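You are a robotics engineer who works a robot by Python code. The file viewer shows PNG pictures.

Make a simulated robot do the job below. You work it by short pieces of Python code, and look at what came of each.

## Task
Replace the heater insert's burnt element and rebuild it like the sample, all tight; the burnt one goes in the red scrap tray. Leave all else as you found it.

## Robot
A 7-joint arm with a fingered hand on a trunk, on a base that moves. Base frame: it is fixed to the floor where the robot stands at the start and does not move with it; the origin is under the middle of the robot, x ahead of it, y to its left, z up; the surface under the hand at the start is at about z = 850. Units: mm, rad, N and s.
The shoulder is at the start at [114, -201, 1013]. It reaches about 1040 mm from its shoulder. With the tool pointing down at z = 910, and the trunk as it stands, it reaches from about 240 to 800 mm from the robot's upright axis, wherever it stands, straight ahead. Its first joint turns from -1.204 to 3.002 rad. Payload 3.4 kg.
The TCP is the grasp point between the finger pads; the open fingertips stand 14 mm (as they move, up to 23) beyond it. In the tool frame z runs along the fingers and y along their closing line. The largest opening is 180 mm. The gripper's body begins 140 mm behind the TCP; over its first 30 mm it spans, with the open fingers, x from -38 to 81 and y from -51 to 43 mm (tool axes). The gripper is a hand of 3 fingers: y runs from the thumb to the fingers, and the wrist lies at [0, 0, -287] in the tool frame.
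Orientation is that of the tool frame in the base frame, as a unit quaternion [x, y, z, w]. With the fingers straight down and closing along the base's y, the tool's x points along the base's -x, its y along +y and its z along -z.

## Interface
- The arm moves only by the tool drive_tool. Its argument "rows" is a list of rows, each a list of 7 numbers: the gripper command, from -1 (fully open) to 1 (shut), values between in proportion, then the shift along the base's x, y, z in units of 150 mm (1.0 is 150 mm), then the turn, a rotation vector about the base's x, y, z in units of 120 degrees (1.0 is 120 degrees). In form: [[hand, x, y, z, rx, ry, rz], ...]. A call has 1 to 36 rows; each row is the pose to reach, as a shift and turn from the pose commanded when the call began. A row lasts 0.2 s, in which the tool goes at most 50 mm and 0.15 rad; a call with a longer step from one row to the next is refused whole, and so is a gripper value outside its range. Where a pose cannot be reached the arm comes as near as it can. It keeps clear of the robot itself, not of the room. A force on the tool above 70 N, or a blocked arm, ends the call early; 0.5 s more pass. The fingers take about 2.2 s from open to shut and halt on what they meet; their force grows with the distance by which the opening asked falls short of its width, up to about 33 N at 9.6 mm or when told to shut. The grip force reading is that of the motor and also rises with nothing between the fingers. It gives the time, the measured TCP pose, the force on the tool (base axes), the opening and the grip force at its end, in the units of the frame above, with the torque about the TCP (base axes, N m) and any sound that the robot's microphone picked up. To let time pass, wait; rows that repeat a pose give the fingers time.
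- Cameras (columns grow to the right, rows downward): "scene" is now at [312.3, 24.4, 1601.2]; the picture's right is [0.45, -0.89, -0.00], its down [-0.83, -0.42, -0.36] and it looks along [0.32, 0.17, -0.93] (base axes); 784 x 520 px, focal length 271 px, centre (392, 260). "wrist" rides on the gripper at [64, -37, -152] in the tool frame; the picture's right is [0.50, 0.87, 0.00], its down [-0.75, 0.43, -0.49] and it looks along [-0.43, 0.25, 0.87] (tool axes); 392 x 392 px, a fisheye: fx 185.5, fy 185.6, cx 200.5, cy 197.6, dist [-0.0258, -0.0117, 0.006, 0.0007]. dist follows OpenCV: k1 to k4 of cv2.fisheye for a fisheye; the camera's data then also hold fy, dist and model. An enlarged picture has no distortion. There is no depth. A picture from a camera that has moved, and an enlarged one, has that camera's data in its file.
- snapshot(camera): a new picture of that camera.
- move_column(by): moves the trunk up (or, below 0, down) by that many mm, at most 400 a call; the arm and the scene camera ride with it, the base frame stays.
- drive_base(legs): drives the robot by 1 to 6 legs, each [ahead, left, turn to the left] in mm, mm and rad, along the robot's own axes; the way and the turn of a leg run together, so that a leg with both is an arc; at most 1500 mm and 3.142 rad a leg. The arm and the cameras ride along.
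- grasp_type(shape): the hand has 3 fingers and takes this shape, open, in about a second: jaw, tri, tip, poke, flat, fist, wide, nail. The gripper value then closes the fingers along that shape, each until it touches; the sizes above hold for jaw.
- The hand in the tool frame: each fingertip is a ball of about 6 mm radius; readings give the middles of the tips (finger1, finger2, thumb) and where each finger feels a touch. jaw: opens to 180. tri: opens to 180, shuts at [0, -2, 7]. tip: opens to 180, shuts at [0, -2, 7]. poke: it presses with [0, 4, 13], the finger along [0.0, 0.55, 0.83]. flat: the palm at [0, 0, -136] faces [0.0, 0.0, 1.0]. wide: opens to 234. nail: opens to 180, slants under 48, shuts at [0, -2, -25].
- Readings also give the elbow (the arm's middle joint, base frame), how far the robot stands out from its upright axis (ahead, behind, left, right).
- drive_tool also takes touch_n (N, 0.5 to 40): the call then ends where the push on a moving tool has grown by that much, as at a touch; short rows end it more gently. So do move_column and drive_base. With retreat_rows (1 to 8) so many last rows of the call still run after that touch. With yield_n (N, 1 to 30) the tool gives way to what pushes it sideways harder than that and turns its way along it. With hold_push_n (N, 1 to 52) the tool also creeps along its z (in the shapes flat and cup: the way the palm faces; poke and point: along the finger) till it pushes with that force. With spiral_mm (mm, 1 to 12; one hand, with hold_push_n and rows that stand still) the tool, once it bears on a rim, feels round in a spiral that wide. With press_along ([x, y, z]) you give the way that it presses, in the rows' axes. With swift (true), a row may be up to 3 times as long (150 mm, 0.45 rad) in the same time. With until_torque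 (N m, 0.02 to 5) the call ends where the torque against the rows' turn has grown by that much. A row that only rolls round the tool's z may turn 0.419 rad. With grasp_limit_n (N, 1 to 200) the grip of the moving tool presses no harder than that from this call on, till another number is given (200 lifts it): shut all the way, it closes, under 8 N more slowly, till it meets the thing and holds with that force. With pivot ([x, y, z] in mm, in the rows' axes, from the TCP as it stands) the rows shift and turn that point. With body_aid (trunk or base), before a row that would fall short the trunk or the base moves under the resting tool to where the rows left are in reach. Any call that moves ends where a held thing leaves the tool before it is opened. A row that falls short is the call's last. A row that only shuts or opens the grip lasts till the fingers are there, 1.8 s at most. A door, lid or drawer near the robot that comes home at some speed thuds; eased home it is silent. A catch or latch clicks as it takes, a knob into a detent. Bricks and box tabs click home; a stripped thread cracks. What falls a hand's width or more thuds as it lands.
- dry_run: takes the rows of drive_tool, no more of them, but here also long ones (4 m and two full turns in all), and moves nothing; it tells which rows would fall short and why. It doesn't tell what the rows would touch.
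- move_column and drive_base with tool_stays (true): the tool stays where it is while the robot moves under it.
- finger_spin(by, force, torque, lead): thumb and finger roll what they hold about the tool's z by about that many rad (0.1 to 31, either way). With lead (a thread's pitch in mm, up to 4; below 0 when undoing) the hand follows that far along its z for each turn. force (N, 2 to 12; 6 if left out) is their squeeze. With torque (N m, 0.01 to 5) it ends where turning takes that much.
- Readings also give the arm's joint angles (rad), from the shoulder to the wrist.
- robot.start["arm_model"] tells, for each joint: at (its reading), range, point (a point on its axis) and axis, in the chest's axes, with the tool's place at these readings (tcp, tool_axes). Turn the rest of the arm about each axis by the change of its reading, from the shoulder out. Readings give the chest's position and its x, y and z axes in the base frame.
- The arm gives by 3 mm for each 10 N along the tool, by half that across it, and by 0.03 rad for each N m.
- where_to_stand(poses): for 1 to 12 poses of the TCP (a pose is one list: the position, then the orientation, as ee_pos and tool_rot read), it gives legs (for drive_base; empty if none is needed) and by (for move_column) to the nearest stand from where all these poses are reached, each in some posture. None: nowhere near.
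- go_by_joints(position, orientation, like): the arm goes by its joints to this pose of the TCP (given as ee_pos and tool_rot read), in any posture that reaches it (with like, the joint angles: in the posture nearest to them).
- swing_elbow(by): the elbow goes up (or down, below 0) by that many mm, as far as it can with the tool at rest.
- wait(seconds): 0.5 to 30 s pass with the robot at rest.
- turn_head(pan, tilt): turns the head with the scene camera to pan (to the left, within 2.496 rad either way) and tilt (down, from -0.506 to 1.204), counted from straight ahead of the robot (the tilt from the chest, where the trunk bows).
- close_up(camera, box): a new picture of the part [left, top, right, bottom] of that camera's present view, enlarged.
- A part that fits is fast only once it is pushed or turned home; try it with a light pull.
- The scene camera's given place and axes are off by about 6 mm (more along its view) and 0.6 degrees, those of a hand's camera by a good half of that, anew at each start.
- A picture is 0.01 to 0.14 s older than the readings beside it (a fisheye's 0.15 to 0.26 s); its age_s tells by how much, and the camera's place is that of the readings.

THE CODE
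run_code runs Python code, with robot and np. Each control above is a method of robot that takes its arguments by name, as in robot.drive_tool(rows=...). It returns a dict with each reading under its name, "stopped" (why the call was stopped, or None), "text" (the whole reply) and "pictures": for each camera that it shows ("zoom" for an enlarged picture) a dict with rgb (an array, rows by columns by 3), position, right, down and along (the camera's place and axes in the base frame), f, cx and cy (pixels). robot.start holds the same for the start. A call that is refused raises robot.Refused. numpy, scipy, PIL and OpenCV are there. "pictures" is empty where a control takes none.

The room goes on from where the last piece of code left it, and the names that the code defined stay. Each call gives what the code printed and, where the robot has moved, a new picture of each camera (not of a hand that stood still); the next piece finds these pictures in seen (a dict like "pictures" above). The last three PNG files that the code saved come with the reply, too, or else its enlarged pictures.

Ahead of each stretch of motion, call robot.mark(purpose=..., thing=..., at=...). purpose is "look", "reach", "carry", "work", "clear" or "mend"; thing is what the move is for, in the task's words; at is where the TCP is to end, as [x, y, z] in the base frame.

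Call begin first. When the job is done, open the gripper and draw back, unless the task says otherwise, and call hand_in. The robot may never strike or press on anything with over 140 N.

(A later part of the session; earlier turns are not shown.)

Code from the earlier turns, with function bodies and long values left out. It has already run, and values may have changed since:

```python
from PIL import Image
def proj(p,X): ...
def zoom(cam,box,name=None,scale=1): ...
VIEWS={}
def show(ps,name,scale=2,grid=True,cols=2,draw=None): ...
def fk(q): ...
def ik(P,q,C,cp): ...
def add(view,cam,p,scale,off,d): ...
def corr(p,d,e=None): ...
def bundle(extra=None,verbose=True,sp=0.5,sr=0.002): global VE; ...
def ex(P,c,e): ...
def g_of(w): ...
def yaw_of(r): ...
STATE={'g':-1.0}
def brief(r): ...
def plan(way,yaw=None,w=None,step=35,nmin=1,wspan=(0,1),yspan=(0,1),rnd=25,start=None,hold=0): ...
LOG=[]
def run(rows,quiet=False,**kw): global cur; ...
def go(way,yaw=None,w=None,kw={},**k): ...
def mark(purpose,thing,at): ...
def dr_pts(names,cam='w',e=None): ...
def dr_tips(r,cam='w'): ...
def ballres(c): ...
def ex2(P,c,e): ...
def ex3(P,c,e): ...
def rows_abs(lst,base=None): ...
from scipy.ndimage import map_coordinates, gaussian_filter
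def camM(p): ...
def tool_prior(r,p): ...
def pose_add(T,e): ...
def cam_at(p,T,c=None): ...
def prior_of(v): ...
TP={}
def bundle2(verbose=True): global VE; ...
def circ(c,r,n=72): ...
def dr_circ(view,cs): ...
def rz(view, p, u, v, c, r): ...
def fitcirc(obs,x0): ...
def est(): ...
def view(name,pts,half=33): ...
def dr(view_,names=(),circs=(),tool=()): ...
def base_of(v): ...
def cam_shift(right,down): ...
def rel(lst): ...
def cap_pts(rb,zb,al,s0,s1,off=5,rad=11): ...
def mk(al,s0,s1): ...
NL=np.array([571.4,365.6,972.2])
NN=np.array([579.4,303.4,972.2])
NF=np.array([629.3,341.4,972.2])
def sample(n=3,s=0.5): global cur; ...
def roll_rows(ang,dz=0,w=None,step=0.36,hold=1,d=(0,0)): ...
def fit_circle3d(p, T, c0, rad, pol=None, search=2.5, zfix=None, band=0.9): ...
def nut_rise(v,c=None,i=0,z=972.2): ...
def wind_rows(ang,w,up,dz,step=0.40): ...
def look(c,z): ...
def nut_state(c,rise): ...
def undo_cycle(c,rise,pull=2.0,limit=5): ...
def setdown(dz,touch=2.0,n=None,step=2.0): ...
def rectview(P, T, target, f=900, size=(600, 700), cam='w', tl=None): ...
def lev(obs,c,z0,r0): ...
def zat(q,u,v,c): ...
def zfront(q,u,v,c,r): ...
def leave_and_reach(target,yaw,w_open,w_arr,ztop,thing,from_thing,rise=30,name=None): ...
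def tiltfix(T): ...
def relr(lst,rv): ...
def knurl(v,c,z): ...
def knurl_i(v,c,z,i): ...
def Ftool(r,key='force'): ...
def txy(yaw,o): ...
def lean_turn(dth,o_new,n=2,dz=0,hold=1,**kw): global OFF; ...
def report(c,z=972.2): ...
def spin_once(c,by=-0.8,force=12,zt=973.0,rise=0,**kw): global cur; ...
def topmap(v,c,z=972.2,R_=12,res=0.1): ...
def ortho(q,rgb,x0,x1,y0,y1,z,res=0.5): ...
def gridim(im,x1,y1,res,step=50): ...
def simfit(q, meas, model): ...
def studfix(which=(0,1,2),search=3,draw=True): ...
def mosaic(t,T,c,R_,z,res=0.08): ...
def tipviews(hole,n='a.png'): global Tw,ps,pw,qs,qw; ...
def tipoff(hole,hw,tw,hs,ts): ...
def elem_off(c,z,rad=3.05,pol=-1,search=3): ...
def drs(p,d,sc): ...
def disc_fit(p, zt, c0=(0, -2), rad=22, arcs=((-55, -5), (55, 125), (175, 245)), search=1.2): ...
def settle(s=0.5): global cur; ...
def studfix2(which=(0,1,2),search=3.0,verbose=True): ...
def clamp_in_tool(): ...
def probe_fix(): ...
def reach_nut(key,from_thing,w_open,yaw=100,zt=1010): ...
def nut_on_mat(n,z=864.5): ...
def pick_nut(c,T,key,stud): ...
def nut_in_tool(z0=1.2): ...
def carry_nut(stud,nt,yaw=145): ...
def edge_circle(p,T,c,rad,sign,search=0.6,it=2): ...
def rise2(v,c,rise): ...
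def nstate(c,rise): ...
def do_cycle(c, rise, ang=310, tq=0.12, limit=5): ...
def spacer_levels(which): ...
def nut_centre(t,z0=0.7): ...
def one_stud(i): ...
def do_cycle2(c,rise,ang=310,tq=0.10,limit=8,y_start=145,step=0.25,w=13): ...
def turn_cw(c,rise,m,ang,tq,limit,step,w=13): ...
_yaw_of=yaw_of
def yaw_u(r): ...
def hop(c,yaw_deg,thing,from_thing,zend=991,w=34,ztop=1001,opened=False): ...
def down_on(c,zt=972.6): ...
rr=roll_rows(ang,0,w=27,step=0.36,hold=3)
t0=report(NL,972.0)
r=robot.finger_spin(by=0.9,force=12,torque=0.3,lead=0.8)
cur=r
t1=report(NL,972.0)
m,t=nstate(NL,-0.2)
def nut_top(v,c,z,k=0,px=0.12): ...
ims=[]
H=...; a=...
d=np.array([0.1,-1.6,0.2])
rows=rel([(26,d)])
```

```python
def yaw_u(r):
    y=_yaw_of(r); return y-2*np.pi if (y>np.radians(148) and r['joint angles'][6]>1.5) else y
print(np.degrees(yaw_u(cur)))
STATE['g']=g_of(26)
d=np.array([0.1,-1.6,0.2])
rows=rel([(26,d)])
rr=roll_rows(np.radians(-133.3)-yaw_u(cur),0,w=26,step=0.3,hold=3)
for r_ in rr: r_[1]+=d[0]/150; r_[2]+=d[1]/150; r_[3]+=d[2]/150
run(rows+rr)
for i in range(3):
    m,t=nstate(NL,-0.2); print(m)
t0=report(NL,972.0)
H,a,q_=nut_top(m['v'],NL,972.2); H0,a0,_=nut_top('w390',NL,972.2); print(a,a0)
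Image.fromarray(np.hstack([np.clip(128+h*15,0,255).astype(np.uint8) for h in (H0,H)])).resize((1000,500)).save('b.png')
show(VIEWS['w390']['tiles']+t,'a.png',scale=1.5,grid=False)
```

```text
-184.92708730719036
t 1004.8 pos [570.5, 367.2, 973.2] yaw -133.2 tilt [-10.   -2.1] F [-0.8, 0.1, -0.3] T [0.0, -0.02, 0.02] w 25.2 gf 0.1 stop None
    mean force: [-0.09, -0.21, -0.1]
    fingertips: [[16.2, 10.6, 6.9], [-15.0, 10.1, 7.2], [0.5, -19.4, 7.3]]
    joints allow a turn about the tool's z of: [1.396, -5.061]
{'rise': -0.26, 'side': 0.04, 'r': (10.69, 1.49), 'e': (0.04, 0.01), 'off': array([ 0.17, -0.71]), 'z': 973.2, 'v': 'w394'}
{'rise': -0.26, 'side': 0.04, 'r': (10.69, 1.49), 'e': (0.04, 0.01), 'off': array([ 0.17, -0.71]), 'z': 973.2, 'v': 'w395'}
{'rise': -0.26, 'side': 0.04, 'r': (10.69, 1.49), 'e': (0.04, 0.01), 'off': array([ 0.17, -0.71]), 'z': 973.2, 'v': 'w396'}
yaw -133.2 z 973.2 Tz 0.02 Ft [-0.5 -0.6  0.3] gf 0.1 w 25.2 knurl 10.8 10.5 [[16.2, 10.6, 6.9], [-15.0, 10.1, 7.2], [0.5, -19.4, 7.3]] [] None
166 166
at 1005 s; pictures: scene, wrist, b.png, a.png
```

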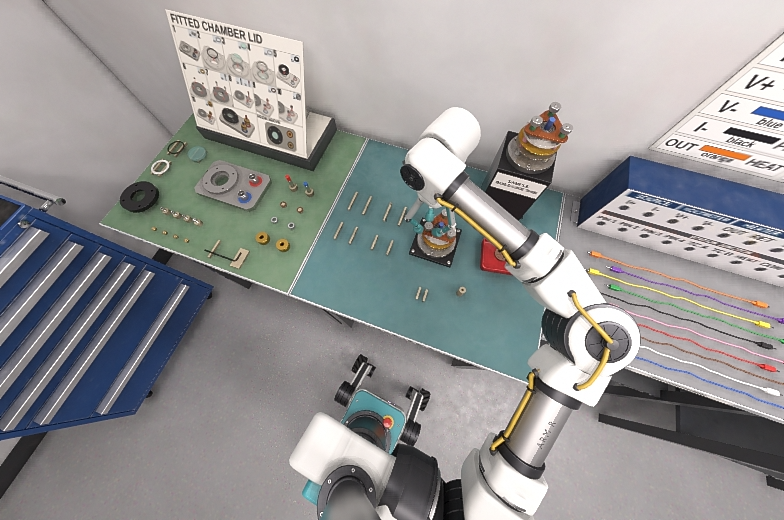

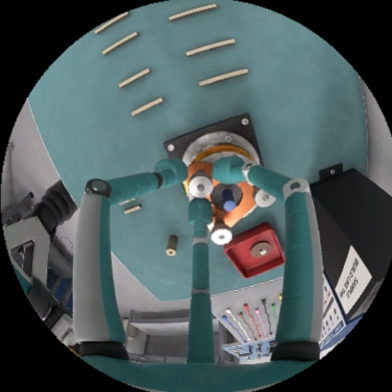

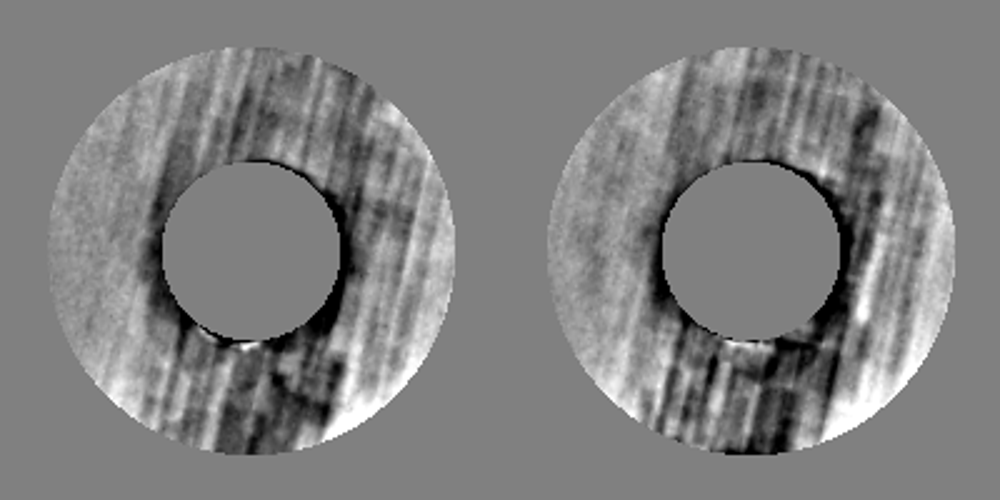

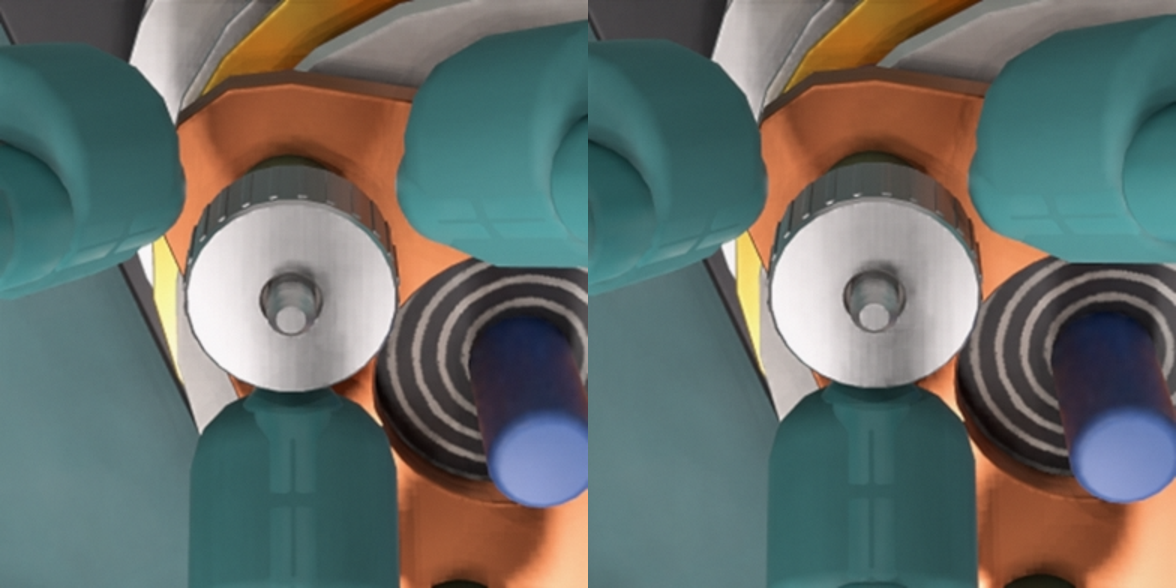

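```python
hop(NF,-30,'nut F','nut L')
m,t=down_on(NF,972.6)
t0=report(NF,972.1)
show(t,'a.png',scale=1,grid=False)
```

```text
t 1009.6 pos [630.7, 340.7, 991.2] yaw -30.3 tilt [-0.2 -8.2] F [0.1, -0.2, 0.9] T [0.01, -0.01, 0.02] w 32.2 gf 0.0 stop None
    mean force: [0.19, 0.12, -0.11]
    fingertips: [[19.5, 11.0, 7.0], [-19.8, 12.8, 7.7], [0.1, -23.4, 6.8]]
    joints allow a turn about the tool's z of: [3.316, -3.142]
{'rise': -0.67, 'side': -0.03, 'r': (10.83, 1.49), 'e': (0.08, 0.01), 'off': array([-0.35, -0.38]), 'z': 991.3, 'v': 'w398'}
{'rise': -0.46, 'side': 0.01, 'r': (10.77, 1.49), 'e': (0.16, 0.01), 'off': array([-1.4 , -1.01]), 'z': 972.2, 'v': 'w399'} [-0.2, 0.1, 0.2]
yaw -30.4 z 972.0 Tz 0.01 Ft [ 0.2 -0.  -0.2] gf 0.0 w 28.3 knurl 11.9 18.2 [[17.7, 10.3, 7.0], [-17.9, 10.2, 6.2], [0.1, -19.7, 6.4]] [] None
at 1011 s; pictures: scene, wrist, a.png
```

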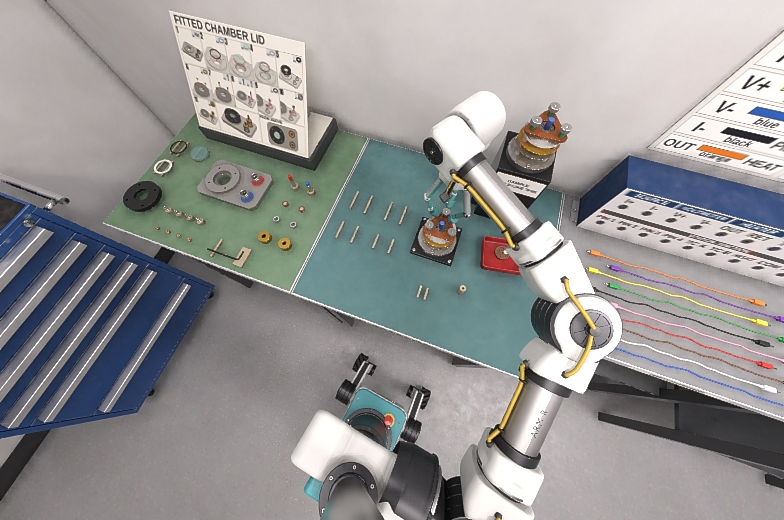

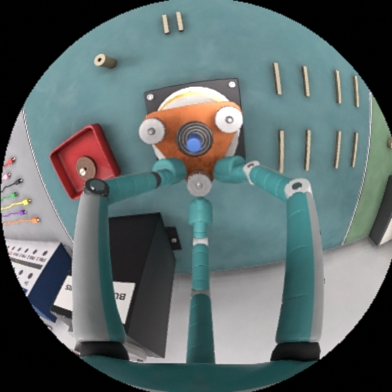

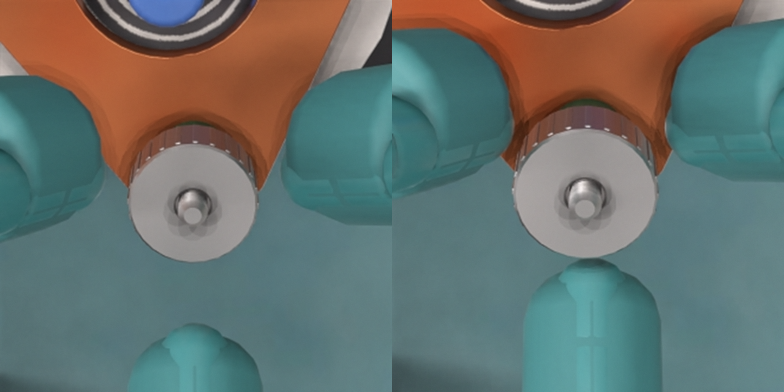

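```python
mark('work','nut F',[*NF[:2],972.3])
m,t=turn_cw(NF,0.0,m,85,0.19,12,0.07,w=11)
t1=report(NF,972.0)
show(t0+t1,'a.png',scale=1,grid=False)
```

```text
end: {'rise': -0.08, 'side': 0.02, 'r': (10.65, 1.51), 'e': (0.02, 0.01), 'off': array([0.13, 1.14]), 'z': 971.5, 'v': 'w401'} yaw -115 F [-3.7, 0.9, -0.7] Tz 0.13 gf 12.2 w 19.1 [[13.4, 7.5, 7.2], [-10.4, 6.1, 7.5], [0.8, -14.0, 5.3]] None []
yaw -114.7 z 971.5 Tz 0.13 Ft [-0.7 -3.7  0.7] gf 12.2 w 19.1 knurl 12.9 14.6 [[13.4, 7.5, 7.2], [-10.4, 6.1, 7.5], [0.8, -14.0, 5.3]] [] None
at 1020 s; pictures: scene, wrist, a.png
```

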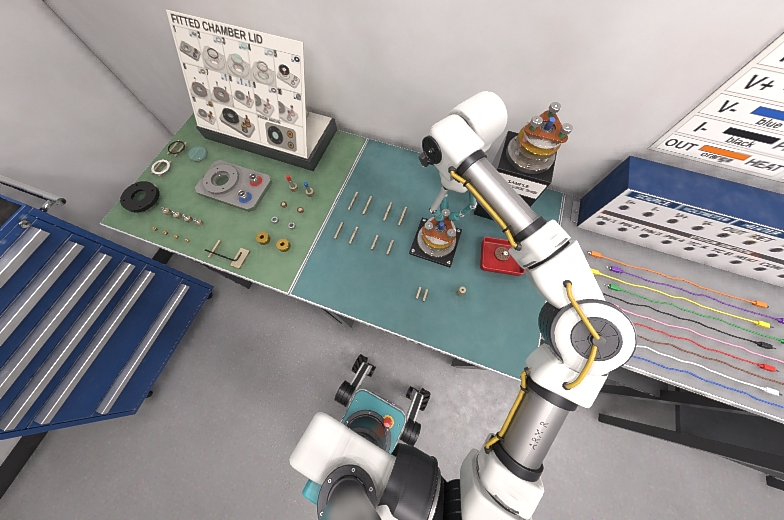

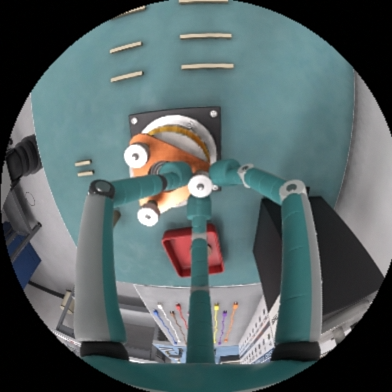

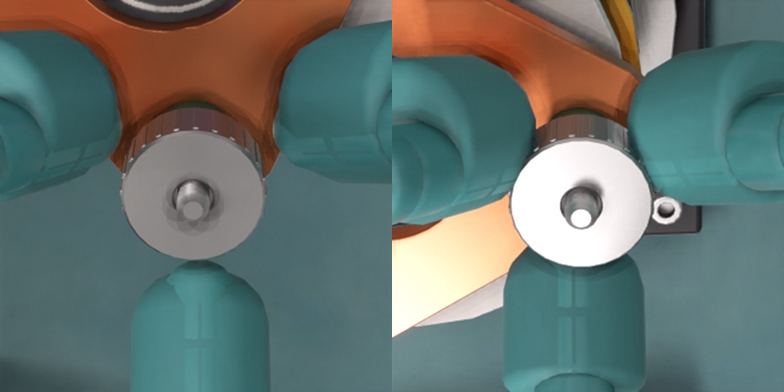

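```python
run(roll_rows(np.radians(-38),-0.05,w=11,hold=3,step=0.06,d=(0.5,0.3)),grasp_limit_n=14,until_torque=0.14)
t1=report(NF,972.0)
m,t=nstate(NF,-0.1); print(m)
show(t1,'a.png',scale=1.5,grid=False,cols=1)
```

```text
t 1027.1 pos [628.3, 341.0, 970.4] yaw -141.4 tilt [-10.8   0.5] F [-0.8, 0.4, -0.3] T [-0.01, 0.01, 0.09] w 19.1 gf 14.0 stop stopped in row 11: the torque grew by the amount asked; the commanded pose is now the measured one
    fingertips: [[12.5, 7.3, 6.2], [-11.5, 6.2, 6.7], [0.8, -14.0, 5.3]]
    touch: [[9.9, 6.2, 7.3], [-8.2, 6.1, 7.1], [1.1, -9.1, 5.3]]
    joints allow a turn about the tool's z of: [1.396, -5.061]
    stopped in row 11: the torque grew by the amount asked; the commanded pose is now the measured one
yaw -141.4 z 970.4 Tz 0.09 Ft [-0.4 -0.8  0.3] gf 14.0 w 19.1 knurl 6.0 11.0 [[12.5, 7.3, 6.2], [-11.5, 6.2, 6.7], [0.8, -14.0, 5.3]] [] stopped in row 11: the torque grew by the amount asked; the commanded pose is now the measured one
{'rise': -0.18, 'side': 0.02, 'r': (10.64, 1.49), 'e': (0.03, 0.02), 'off': array([0.89, 1.12]), 'z': 970.7, 'v': 'w404'}
at 1028 s; pictures: scene, wrist, a.png
```

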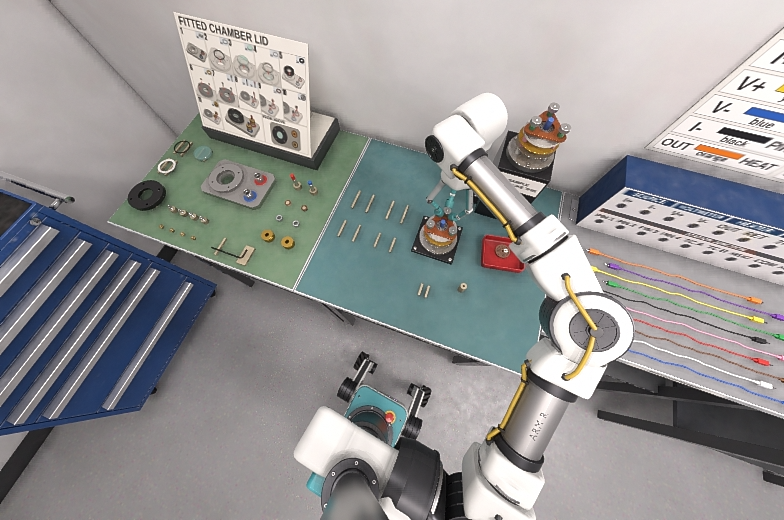

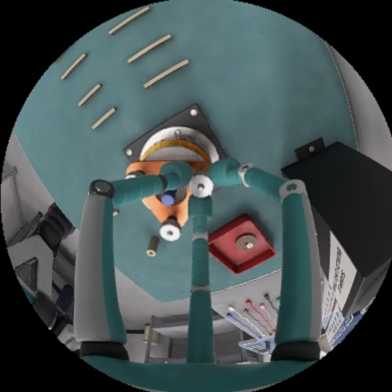

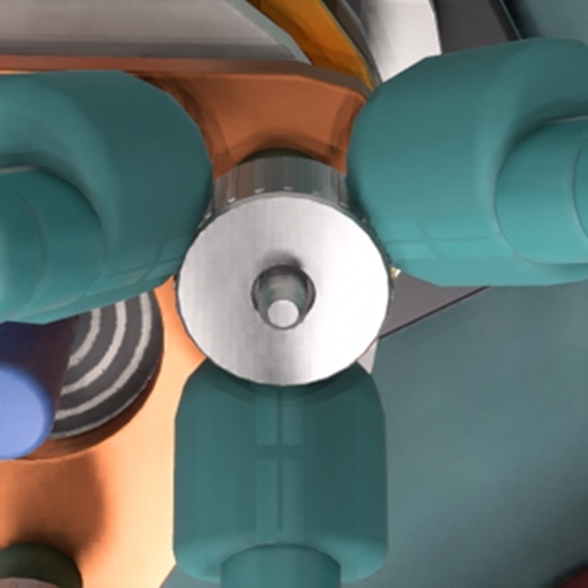

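```python
run(roll_rows(np.radians(-40),-0.05,w=11,hold=1,step=0.09,d=(0.5,0.6)),grasp_limit_n=14,until_torque=0.21)
t1=report(NF,972.0)
m,t=nstate(NF,-0.2); print(m)
show(t1,'a.png',scale=1.5,grid=False,cols=1)
```

```text
t 1033.7 pos [629.5, 342.0, 971.9] yaw 178.9 tilt [-11.9   6.1] F [2.1, 3.5, 0.4] T [0.02, 0.04, 0.24] w 19.3 gf 14.2 stop None
    fingertips: [[12.5, 3.0, 6.3], [-9.3, 10.6, 6.4], [0.3, -12.8, 5.8]]
    touch: [[9.2, 2.4, 5.8], [-6.9, 7.8, 6.2], [-0.2, -9.7, 6.3]]
    joints allow a turn about the tool's z of: [0.698, -5.76]
yaw 178.9 z 971.9 Tz 0.24 Ft [ 2.  -3.5 -0.4] gf 14.2 w 19.3 knurl 11.4 13.0 [[12.5, 3.0, 6.3], [-9.3, 10.6, 6.4], [0.3, -12.8, 5.8]] [] None
{'rise': -0.24, 'side': 0.04, 'r': (10.74, 1.49), 'e': (0.03, 0.01), 'off': array([-1.12,  0.38]), 'z': 971.4, 'v': 'w406'}
at 1034 s; pictures: scene, wrist, a.png
```

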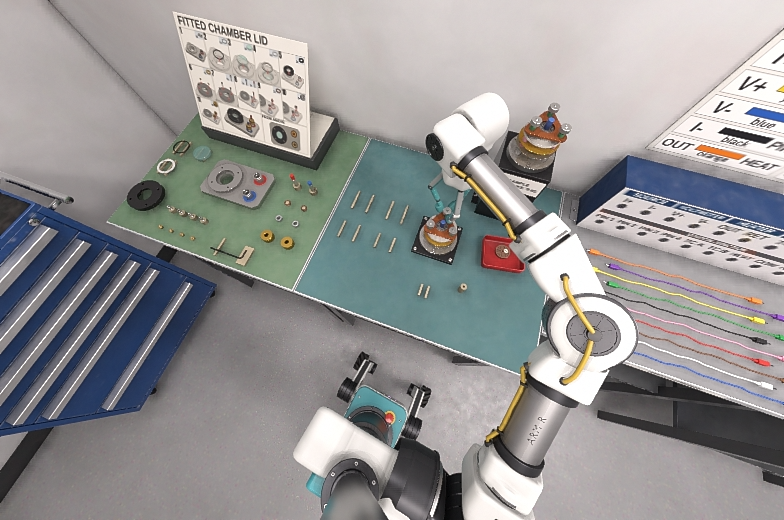

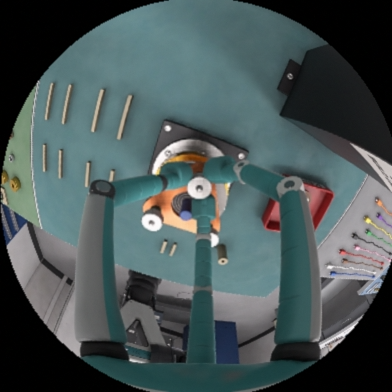

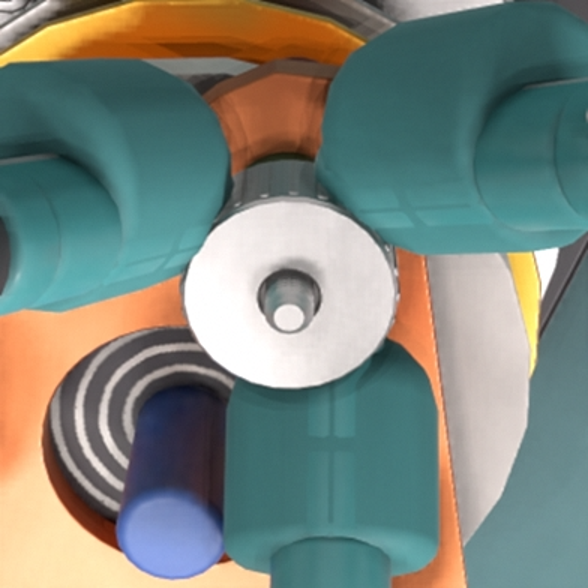

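```python
rows=rel([(28,(0,0,0.4))])
rr=roll_rows(np.radians(-135)-yaw_u(cur),0.4,w=28,step=0.3,hold=0)
for r_ in rr: r_[3]+=0.4/150
last=rr[-1]
rr[-1][0]=g_of(31)
rr+=[[g_of(35),*last[1:]],[g_of(25),*last[1:]],[g_of(25),*last[1:]],[g_of(25),*last[1:]]]
run(rows+rr)
m,t=nstate(NF,-0.2); print(m)
t0=report(NF,972.0); vF0=m['v']
show(t,'a.png',scale=1.5,grid=False,cols=1)
```

```text
t 1041.1 pos [628.7, 340.7, 971.5] yaw -135.7 tilt [-11.9  -2.7] F [0.6, 0.8, 1.0] T [0.0, -0.01, -0.03] w 23.8 gf 0.0 stop None
    mean force: [0.06, 0.11, -0.11]
    fingertips: [[16.9, 10.3, 7.9], [-17.0, 10.1, 7.6], [-0.1, -19.6, 8.0]]
    joints allow a turn about the tool's z of: [1.396, -4.887]
{'rise': -0.24, 'side': 0.04, 'r': (10.65, 1.49), 'e': (0.04, 0.01), 'off': array([0.29, 1.21]), 'z': 970.8, 'v': 'w407'}
yaw -135.7 z 971.5 Tz -0.03 Ft [ 1.  -0.2 -1. ] gf 0.0 w 23.8 knurl 11.7 13.2 [[16.9, 10.3, 7.9], [-17.0, 10.1, 7.6], [-0.1, -19.6, 8.0]] [] None
at 1041 s; pictures: scene, wrist, a.png
```

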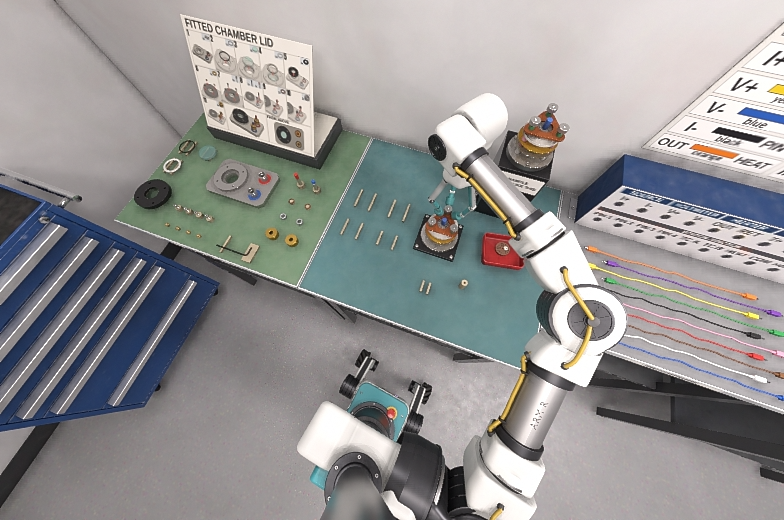

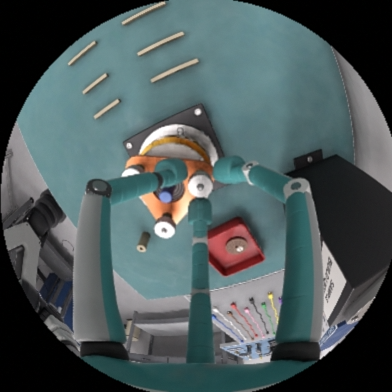

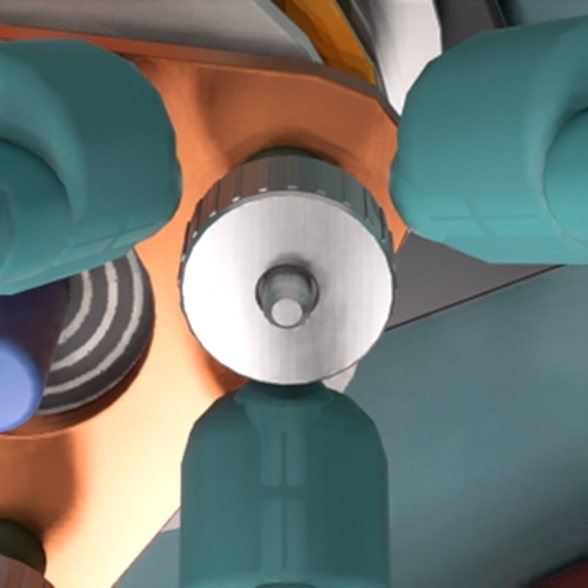

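```python
d=np.array([0.3,1.0,1.3])
run(rel([(25,d)]),quiet=True)
mark('work','nut F',[*NF[:2],972.5])
r=robot.finger_spin(by=0.9,force=12,torque=0.3,lead=0.8); cur=r; LOG.append(r); STATE['g']=g_of(r['width'])
brief(r)
t1=report(NF,972.0)
m,t=nstate(NF,-0.2); print(m)
show(t0+t1,'a.png',scale=1.2,grid=False)
```

```text
t 1056.4 pos [630.8, 340.9, 971.8] yaw -130.6 tilt [-3.8 -6.1] F [0.8, 0.9, -0.8] T [-0.05, -0.04, -0.01] w 27.1 gf 0.0 stop None
    mean force: [-0.37, -0.09, -0.75]
    fingertips: [[16.0, 10.0, 6.9], [-17.3, 9.4, 6.4], [-0.4, -19.4, 6.8]]
    fingers rolled: 0.89
    strokes: 1
yaw -130.6 z 971.8 Tz -0.01 Ft [1.2 0.  0.8] gf 0.0 w 27.1 knurl 11.6 12.6 [[16.0, 10.0, 6.9], [-17.3, 9.4, 6.4], [-0.4, -19.4, 6.8]] [] None
{'rise': -0.23, 'side': 0.04, 'r': (10.65, 1.49), 'e': (0.04, 0.01), 'off': array([-1.46,  1.29]), 'z': 972.5, 'v': 'w410'}
at 1056 s; pictures: scene, wrist, a.png
```

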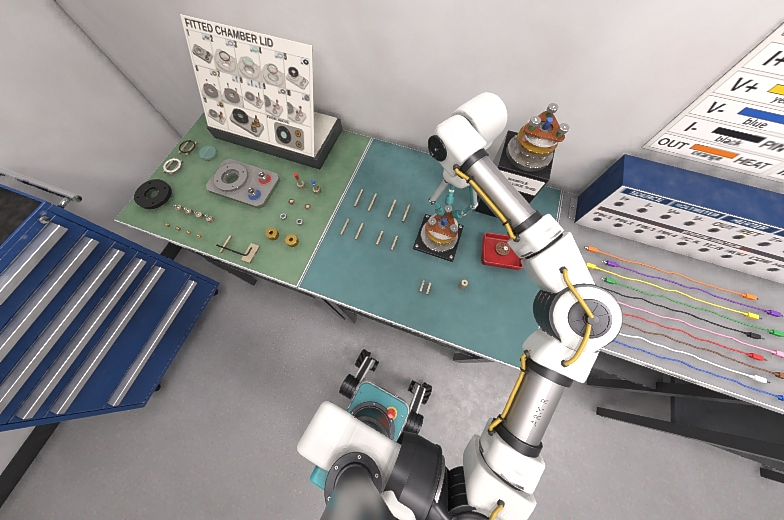

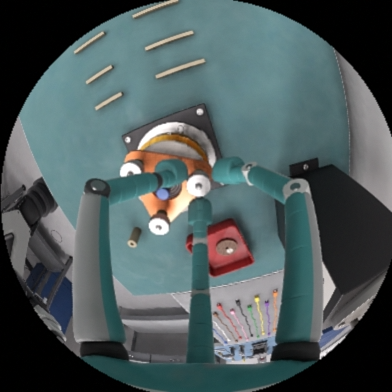

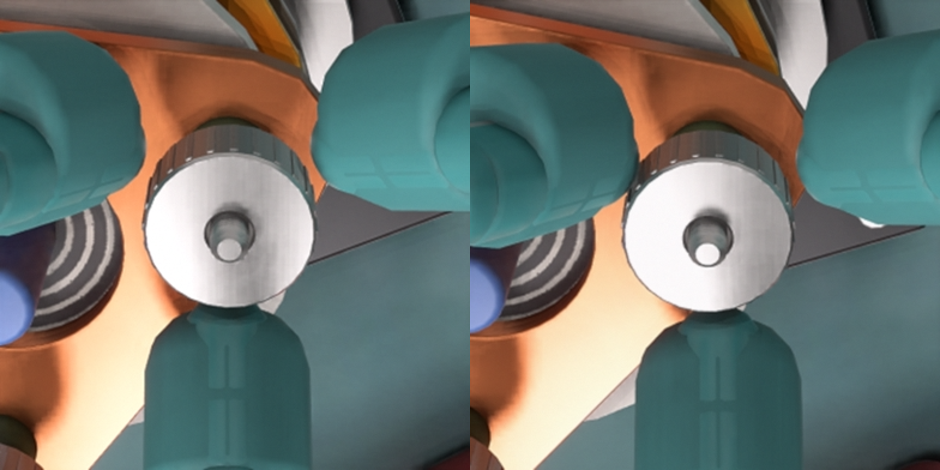

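```python
hop(NN,-128,'nut N','nut F')
m,t=down_on(NN,972.6)
t0=report(NN,972.4)
show(t,'a.png',scale=1,grid=False)
```

```text
t 1060.0 pos [579.6, 305.4, 991.6] yaw -127.8 tilt [-7.2 -3.5] F [0.3, 0.6, -0.8] T [-0.04, -0.03, 0.0] w 34.1 gf 0.0 stop None
    mean force: [0.03, 0.01, -0.04]
    fingertips: [[19.9, 11.5, 7.6], [-19.7, 11.4, 7.7], [-0.5, -23.1, 6.4]]
    joints allow a turn about the tool's z of: [1.571, -4.887]
{'rise': 0.06, 'side': 0.03, 'r': (10.65, 1.5), 'e': (0.02, 0.01), 'off': array([ 1.48, -1.17]), 'z': 991.8, 'v': 'w411'}
{'rise': 0.12, 'side': 0.02, 'r': (10.67, 1.5), 'e': (0.02, 0.01), 'off': array([-0.11,  0.34]), 'z': 972.3, 'v': 'w412'} [0.0, -0.5, 0.4]
yaw -127.8 z 972.0 Tz -0.02 Ft [-0.4  0.3 -0.4] gf 0.0 w 28.9 knurl 7.7 13.8 [[16.3, 10.2, 7.5], [-18.4, 10.0, 6.8], [0.0, -21.1, 7.6]] [] None
at 1062 s; pictures: scene, wrist, a.png
```

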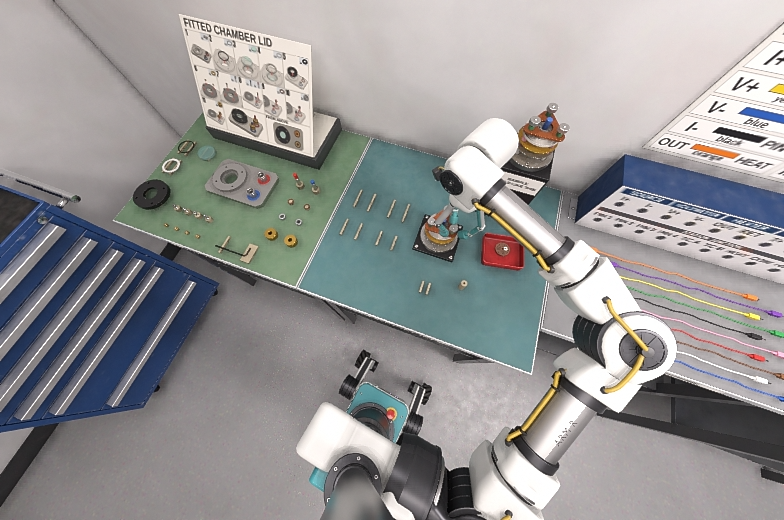

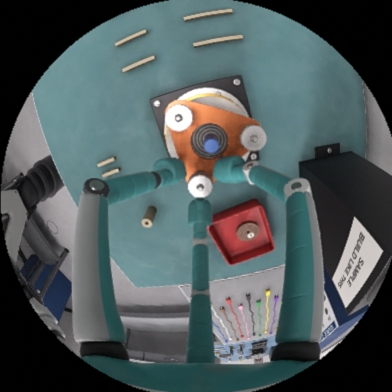

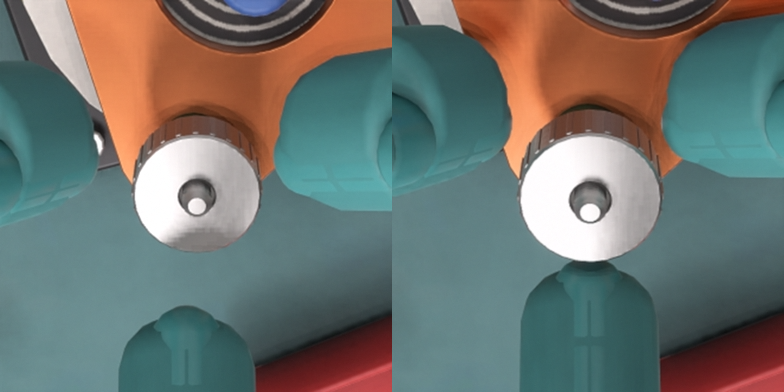

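```python
mark('work','nut N',[*NN[:2],972.2])
m,t=turn_cw(NN,0.1,m,48,0.28,14,0.09,w=11)
t1=report(NN,972.3)
show(t0+t1,'a.png',scale=1,grid=False)
```

```text
end: {'rise': 0.19, 'side': 0.02, 'r': (10.68, 1.5), 'e': (0.03, 0.01), 'off': array([-1.22, -0.52]), 'z': 971.6, 'v': 'w414'} yaw -175 F [4.0, 2.2, -0.5] Tz 0.28 gf 13.9 w 18.2 [[13.6, 1.5, 5.8], [-10.1, 11.1, 6.5], [-0.2, -12.5, 5.8]] stopped in row 14: the torque grew by the amount asked; the commanded pose is now the measured one []
yaw -175.1 z 971.7 Tz 0.28 Ft [ 4.2 -1.8  0.5] gf 13.9 w 18.2 knurl 7.1 13.6 [[13.6, 1.5, 5.8], [-10.1, 11.1, 6.5], [-0.2, -12.5, 5.8]] [] stopped in row 14: the torque grew by the amount asked; the commanded pose is now the measured one
at 1066 s; pictures: scene, wrist, a.png
```

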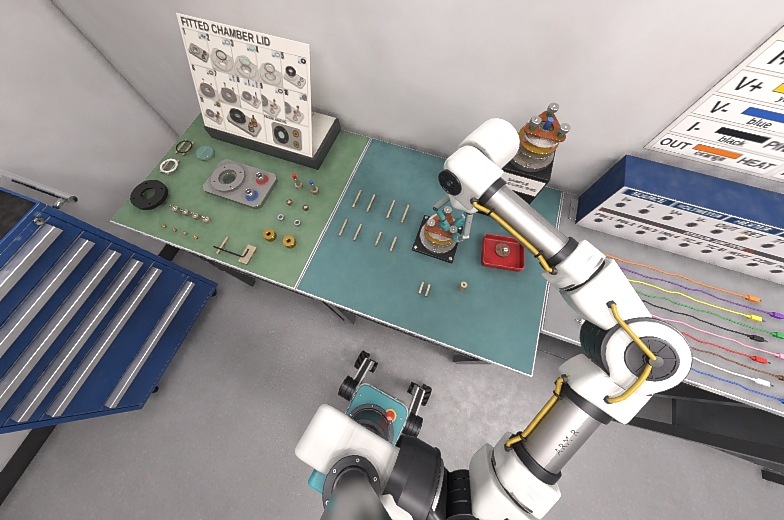

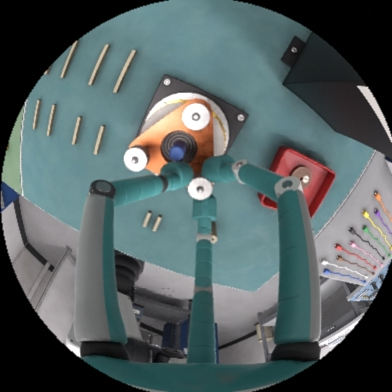

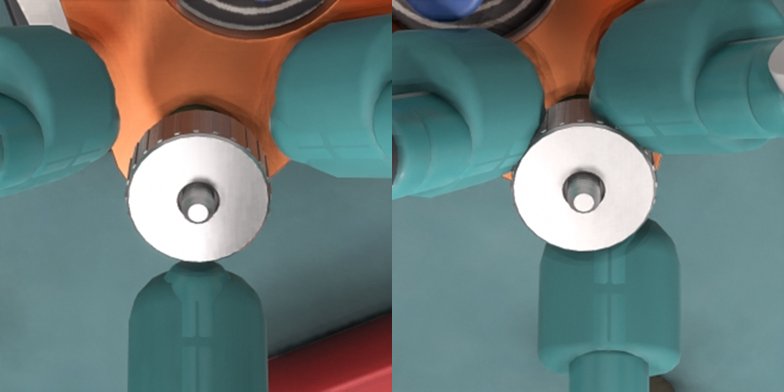

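```python
hop(NL,-128,'nut L','nut N')
m,t=down_on(NL,972.3)
t0=report(NL,972.0)
show(t,'a.png',scale=1,grid=False)
```

```text
t 1070.9 pos [570.9, 363.3, 990.3] yaw -128.3 tilt [-2.7 -3.5] F [-0.3, -0.1, 0.2] T [0.0, 0.03, -0.03] w 31.9 gf 0.2 stop None
    mean force: [-0.13, 0.19, -0.08]
    fingertips: [[20.9, 11.3, 7.5], [-19.0, 10.8, 6.8], [0.1, -22.5, 6.9]]
    joints allow a turn about the tool's z of: [1.396, -5.061]
{'rise': -0.33, 'side': 0.02, 'r': (10.65, 1.5), 'e': (0.06, 0.01), 'off': array([1.03, 2.77]), 'z': 990.0, 'v': 'w416'}
{'rise': -0.24, 'side': 0.05, 'r': (10.64, 1.49), 'e': (0.03, 0.01), 'off': array([0.19, 0.13]), 'z': 973.1, 'v': 'w417'} [0.4, 0.4, 0.0]
yaw -128.3 z 973.0 Tz -0.01 Ft [ 0.6  0.1 -0. ] gf 0.0 w 27.7 knurl 10.4 13.4 [[18.3, 10.5, 6.8], [-17.5, 9.6, 7.4], [0.0, -19.4, 6.5]] [] None
at 1073 s; pictures: scene, wrist, a.png
```

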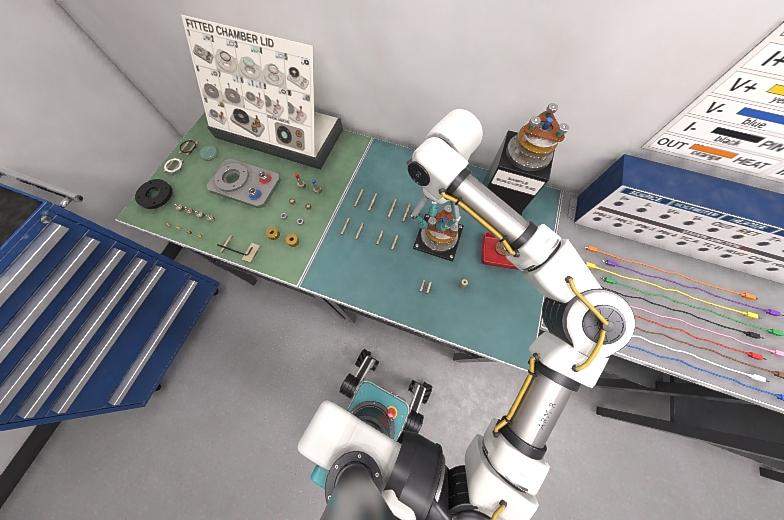

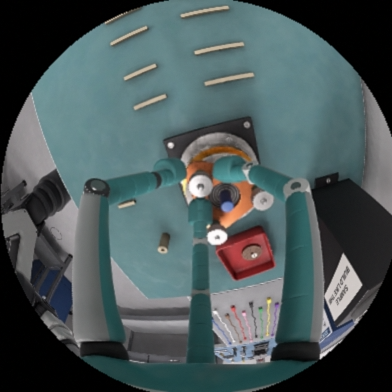

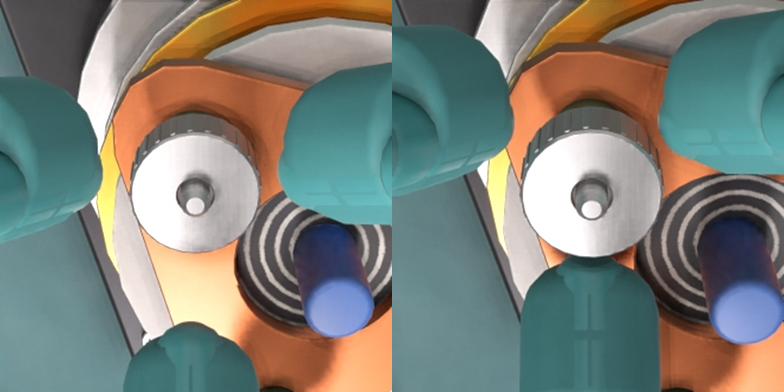

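```python
mark('work','nut L',[*NL[:2],972.0])
d=np.array([0.1,0.1,-1.0])
rows=rel([(11,d)]); rr=roll_rows(np.radians(-48),-0.1,w=11,hold=2,step=0.09)
for r_ in rr: r_[1]+=d[0]/150; r_[2]+=d[1]/150; r_[3]+=d[2]/150
run(rel([(27,d)])+rows+rows+rr,grasp_limit_n=14,until_torque=0.27)
t1=report(NL,972.0)
m,t=nstate(NL,-0.2); print(m)
show(t0+t1,'a.png',scale=1,grid=False)
```

```text
t 1077.9 pos [571.6, 367.9, 971.5] yaw -176.1 tilt [-7.9 -2.3] F [3.8, 3.0, 0.2] T [0.07, 0.0, 0.22] w 17.8 gf 14.5 stop None
    mean force: [3.21, 3.29, 0.48]
    fingertips: [[14.4, 2.5, 6.5], [-11.0, 9.0, 5.7], [-0.2, -11.5, 5.8]]
    touch: [[10.0, 2.8, 6.7], [-10.3, 5.5, 6.1], [0.0, -7.7, 5.9]]
    joints allow a turn about the tool's z of: [0.698, -5.76]
yaw -176.1 z 971.5 Tz 0.22 Ft [ 4.  -2.7 -0.2] gf 14.5 w 17.8 knurl 11.3 11.2 [[14.4, 2.5, 6.5], [-11.0, 9.0, 5.7], [-0.2, -11.5, 5.8]] [] None
{'rise': -0.17, 'side': 0.02, 'r': (10.68, 1.49), 'e': (0.03, 0.01), 'off': array([ 0.34, -1.84]), 'z': 971.6, 'v': 'w420'}
at 1078 s; pictures: scene, wrist, a.png
```

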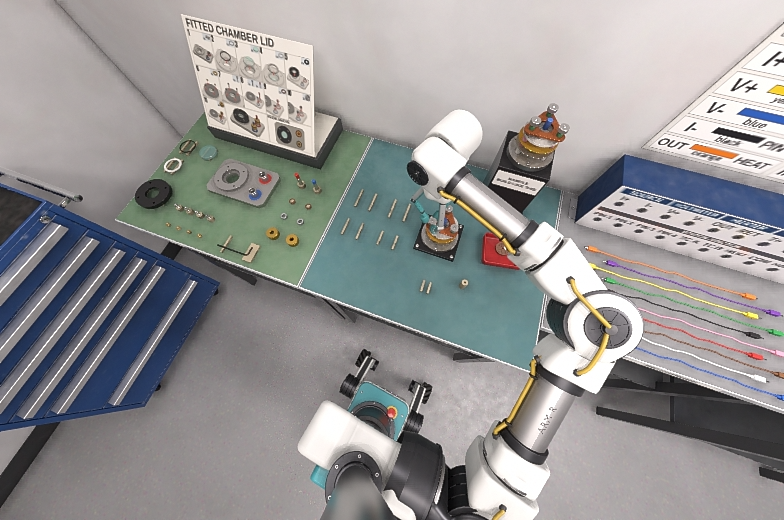

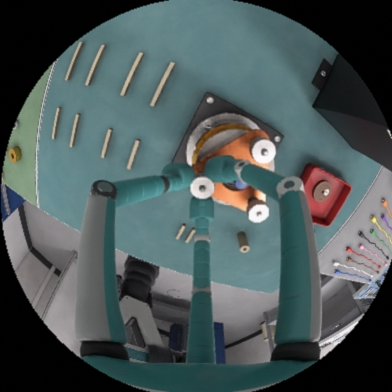

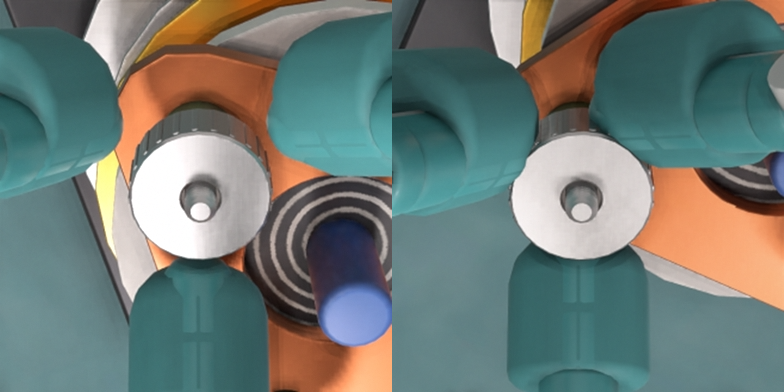

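```python
b=est(); p=np.array(b['ee_pos']); END=np.array([545,245,1075.])
mark('clear','nut L',END)
run(rel([(29,(0,0,0))]),quiet=True)
rows=plan([[*p[:2],1035],END],np.radians(-140),180,step=30,rnd=30,yspan=(0.25,1),wspan=(0.3,1),start=b,hold=3)
print(len(rows), [round(90*(1-r_[0])) for r_ in rows], [round(r_[3]*150) for r_ in rows])
run(rows,grasp_limit_n=200)
```

```text
12 [29, 29, 36, 60, 84, 108, 132, 156, 180, 180, 180, 180] [11, 30, 53, 70, 79, 87, 94, 100, 103, 103, 103, 103]
t 1083.2 pos [543.8, 241.5, 1076.2] yaw -140.5 tilt [3.6 7.7] F [-0.4, 0.2, 0.3] T [-0.02, -0.01, 0.01] w 180.1 gf 0.0 stop None
    mean force: [-0.19, 0.3, 0.07]
    fingertips: [[83.1, 48.1, 7.0], [-84.2, 48.3, 7.9], [0.0, -97.4, 6.2]]
    joints allow a turn about the tool's z of: [1.396, -5.061]
at 1083 s; pictures: scene, wrist
```

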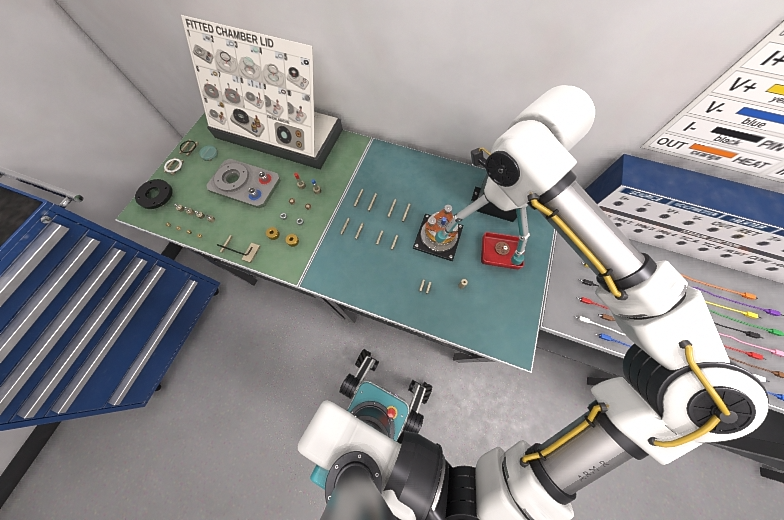

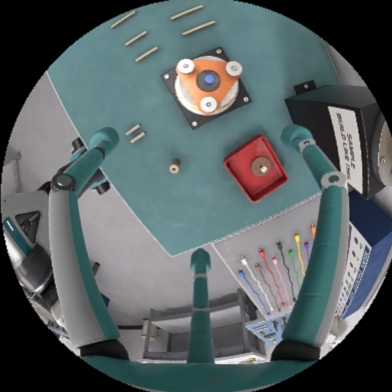

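```python
c1=zoom('wrist',[173,52,243,122]); c2=zoom('wrist',[220,132,292,204])
show([c1,c2],'a.png',scale=1.7,grid=False)
a=zoom('scene',[410,198,472,262],'b.png',scale=1.3)
S0=robot.start['pictures']['scene']; S1=robot.snapshot(camera='scene')['pictures']['scene']
def orth(P):
    xs=np.arange(820,330,-0.8); ys=np.arange(1150,0,-0.8); Y,X=np.meshgrid(ys,xs)
    u=proj(P,np.stack([X.ravel(),Y.ravel(),0*X.ravel()+853],1))-.5
    return np.stack([map_coordinates(P['rgb'][...,k].astype(float),[u[:,1],u[:,0]],order=1).reshape(X.shape) for k in range(3)],-1).astype(np.uint8)
Image.fromarray(np.vstack([orth(S0),orth(S1)])).save('c.png')
```

```text
at 1083 s; pictures: a.png, b.png, c.png
```

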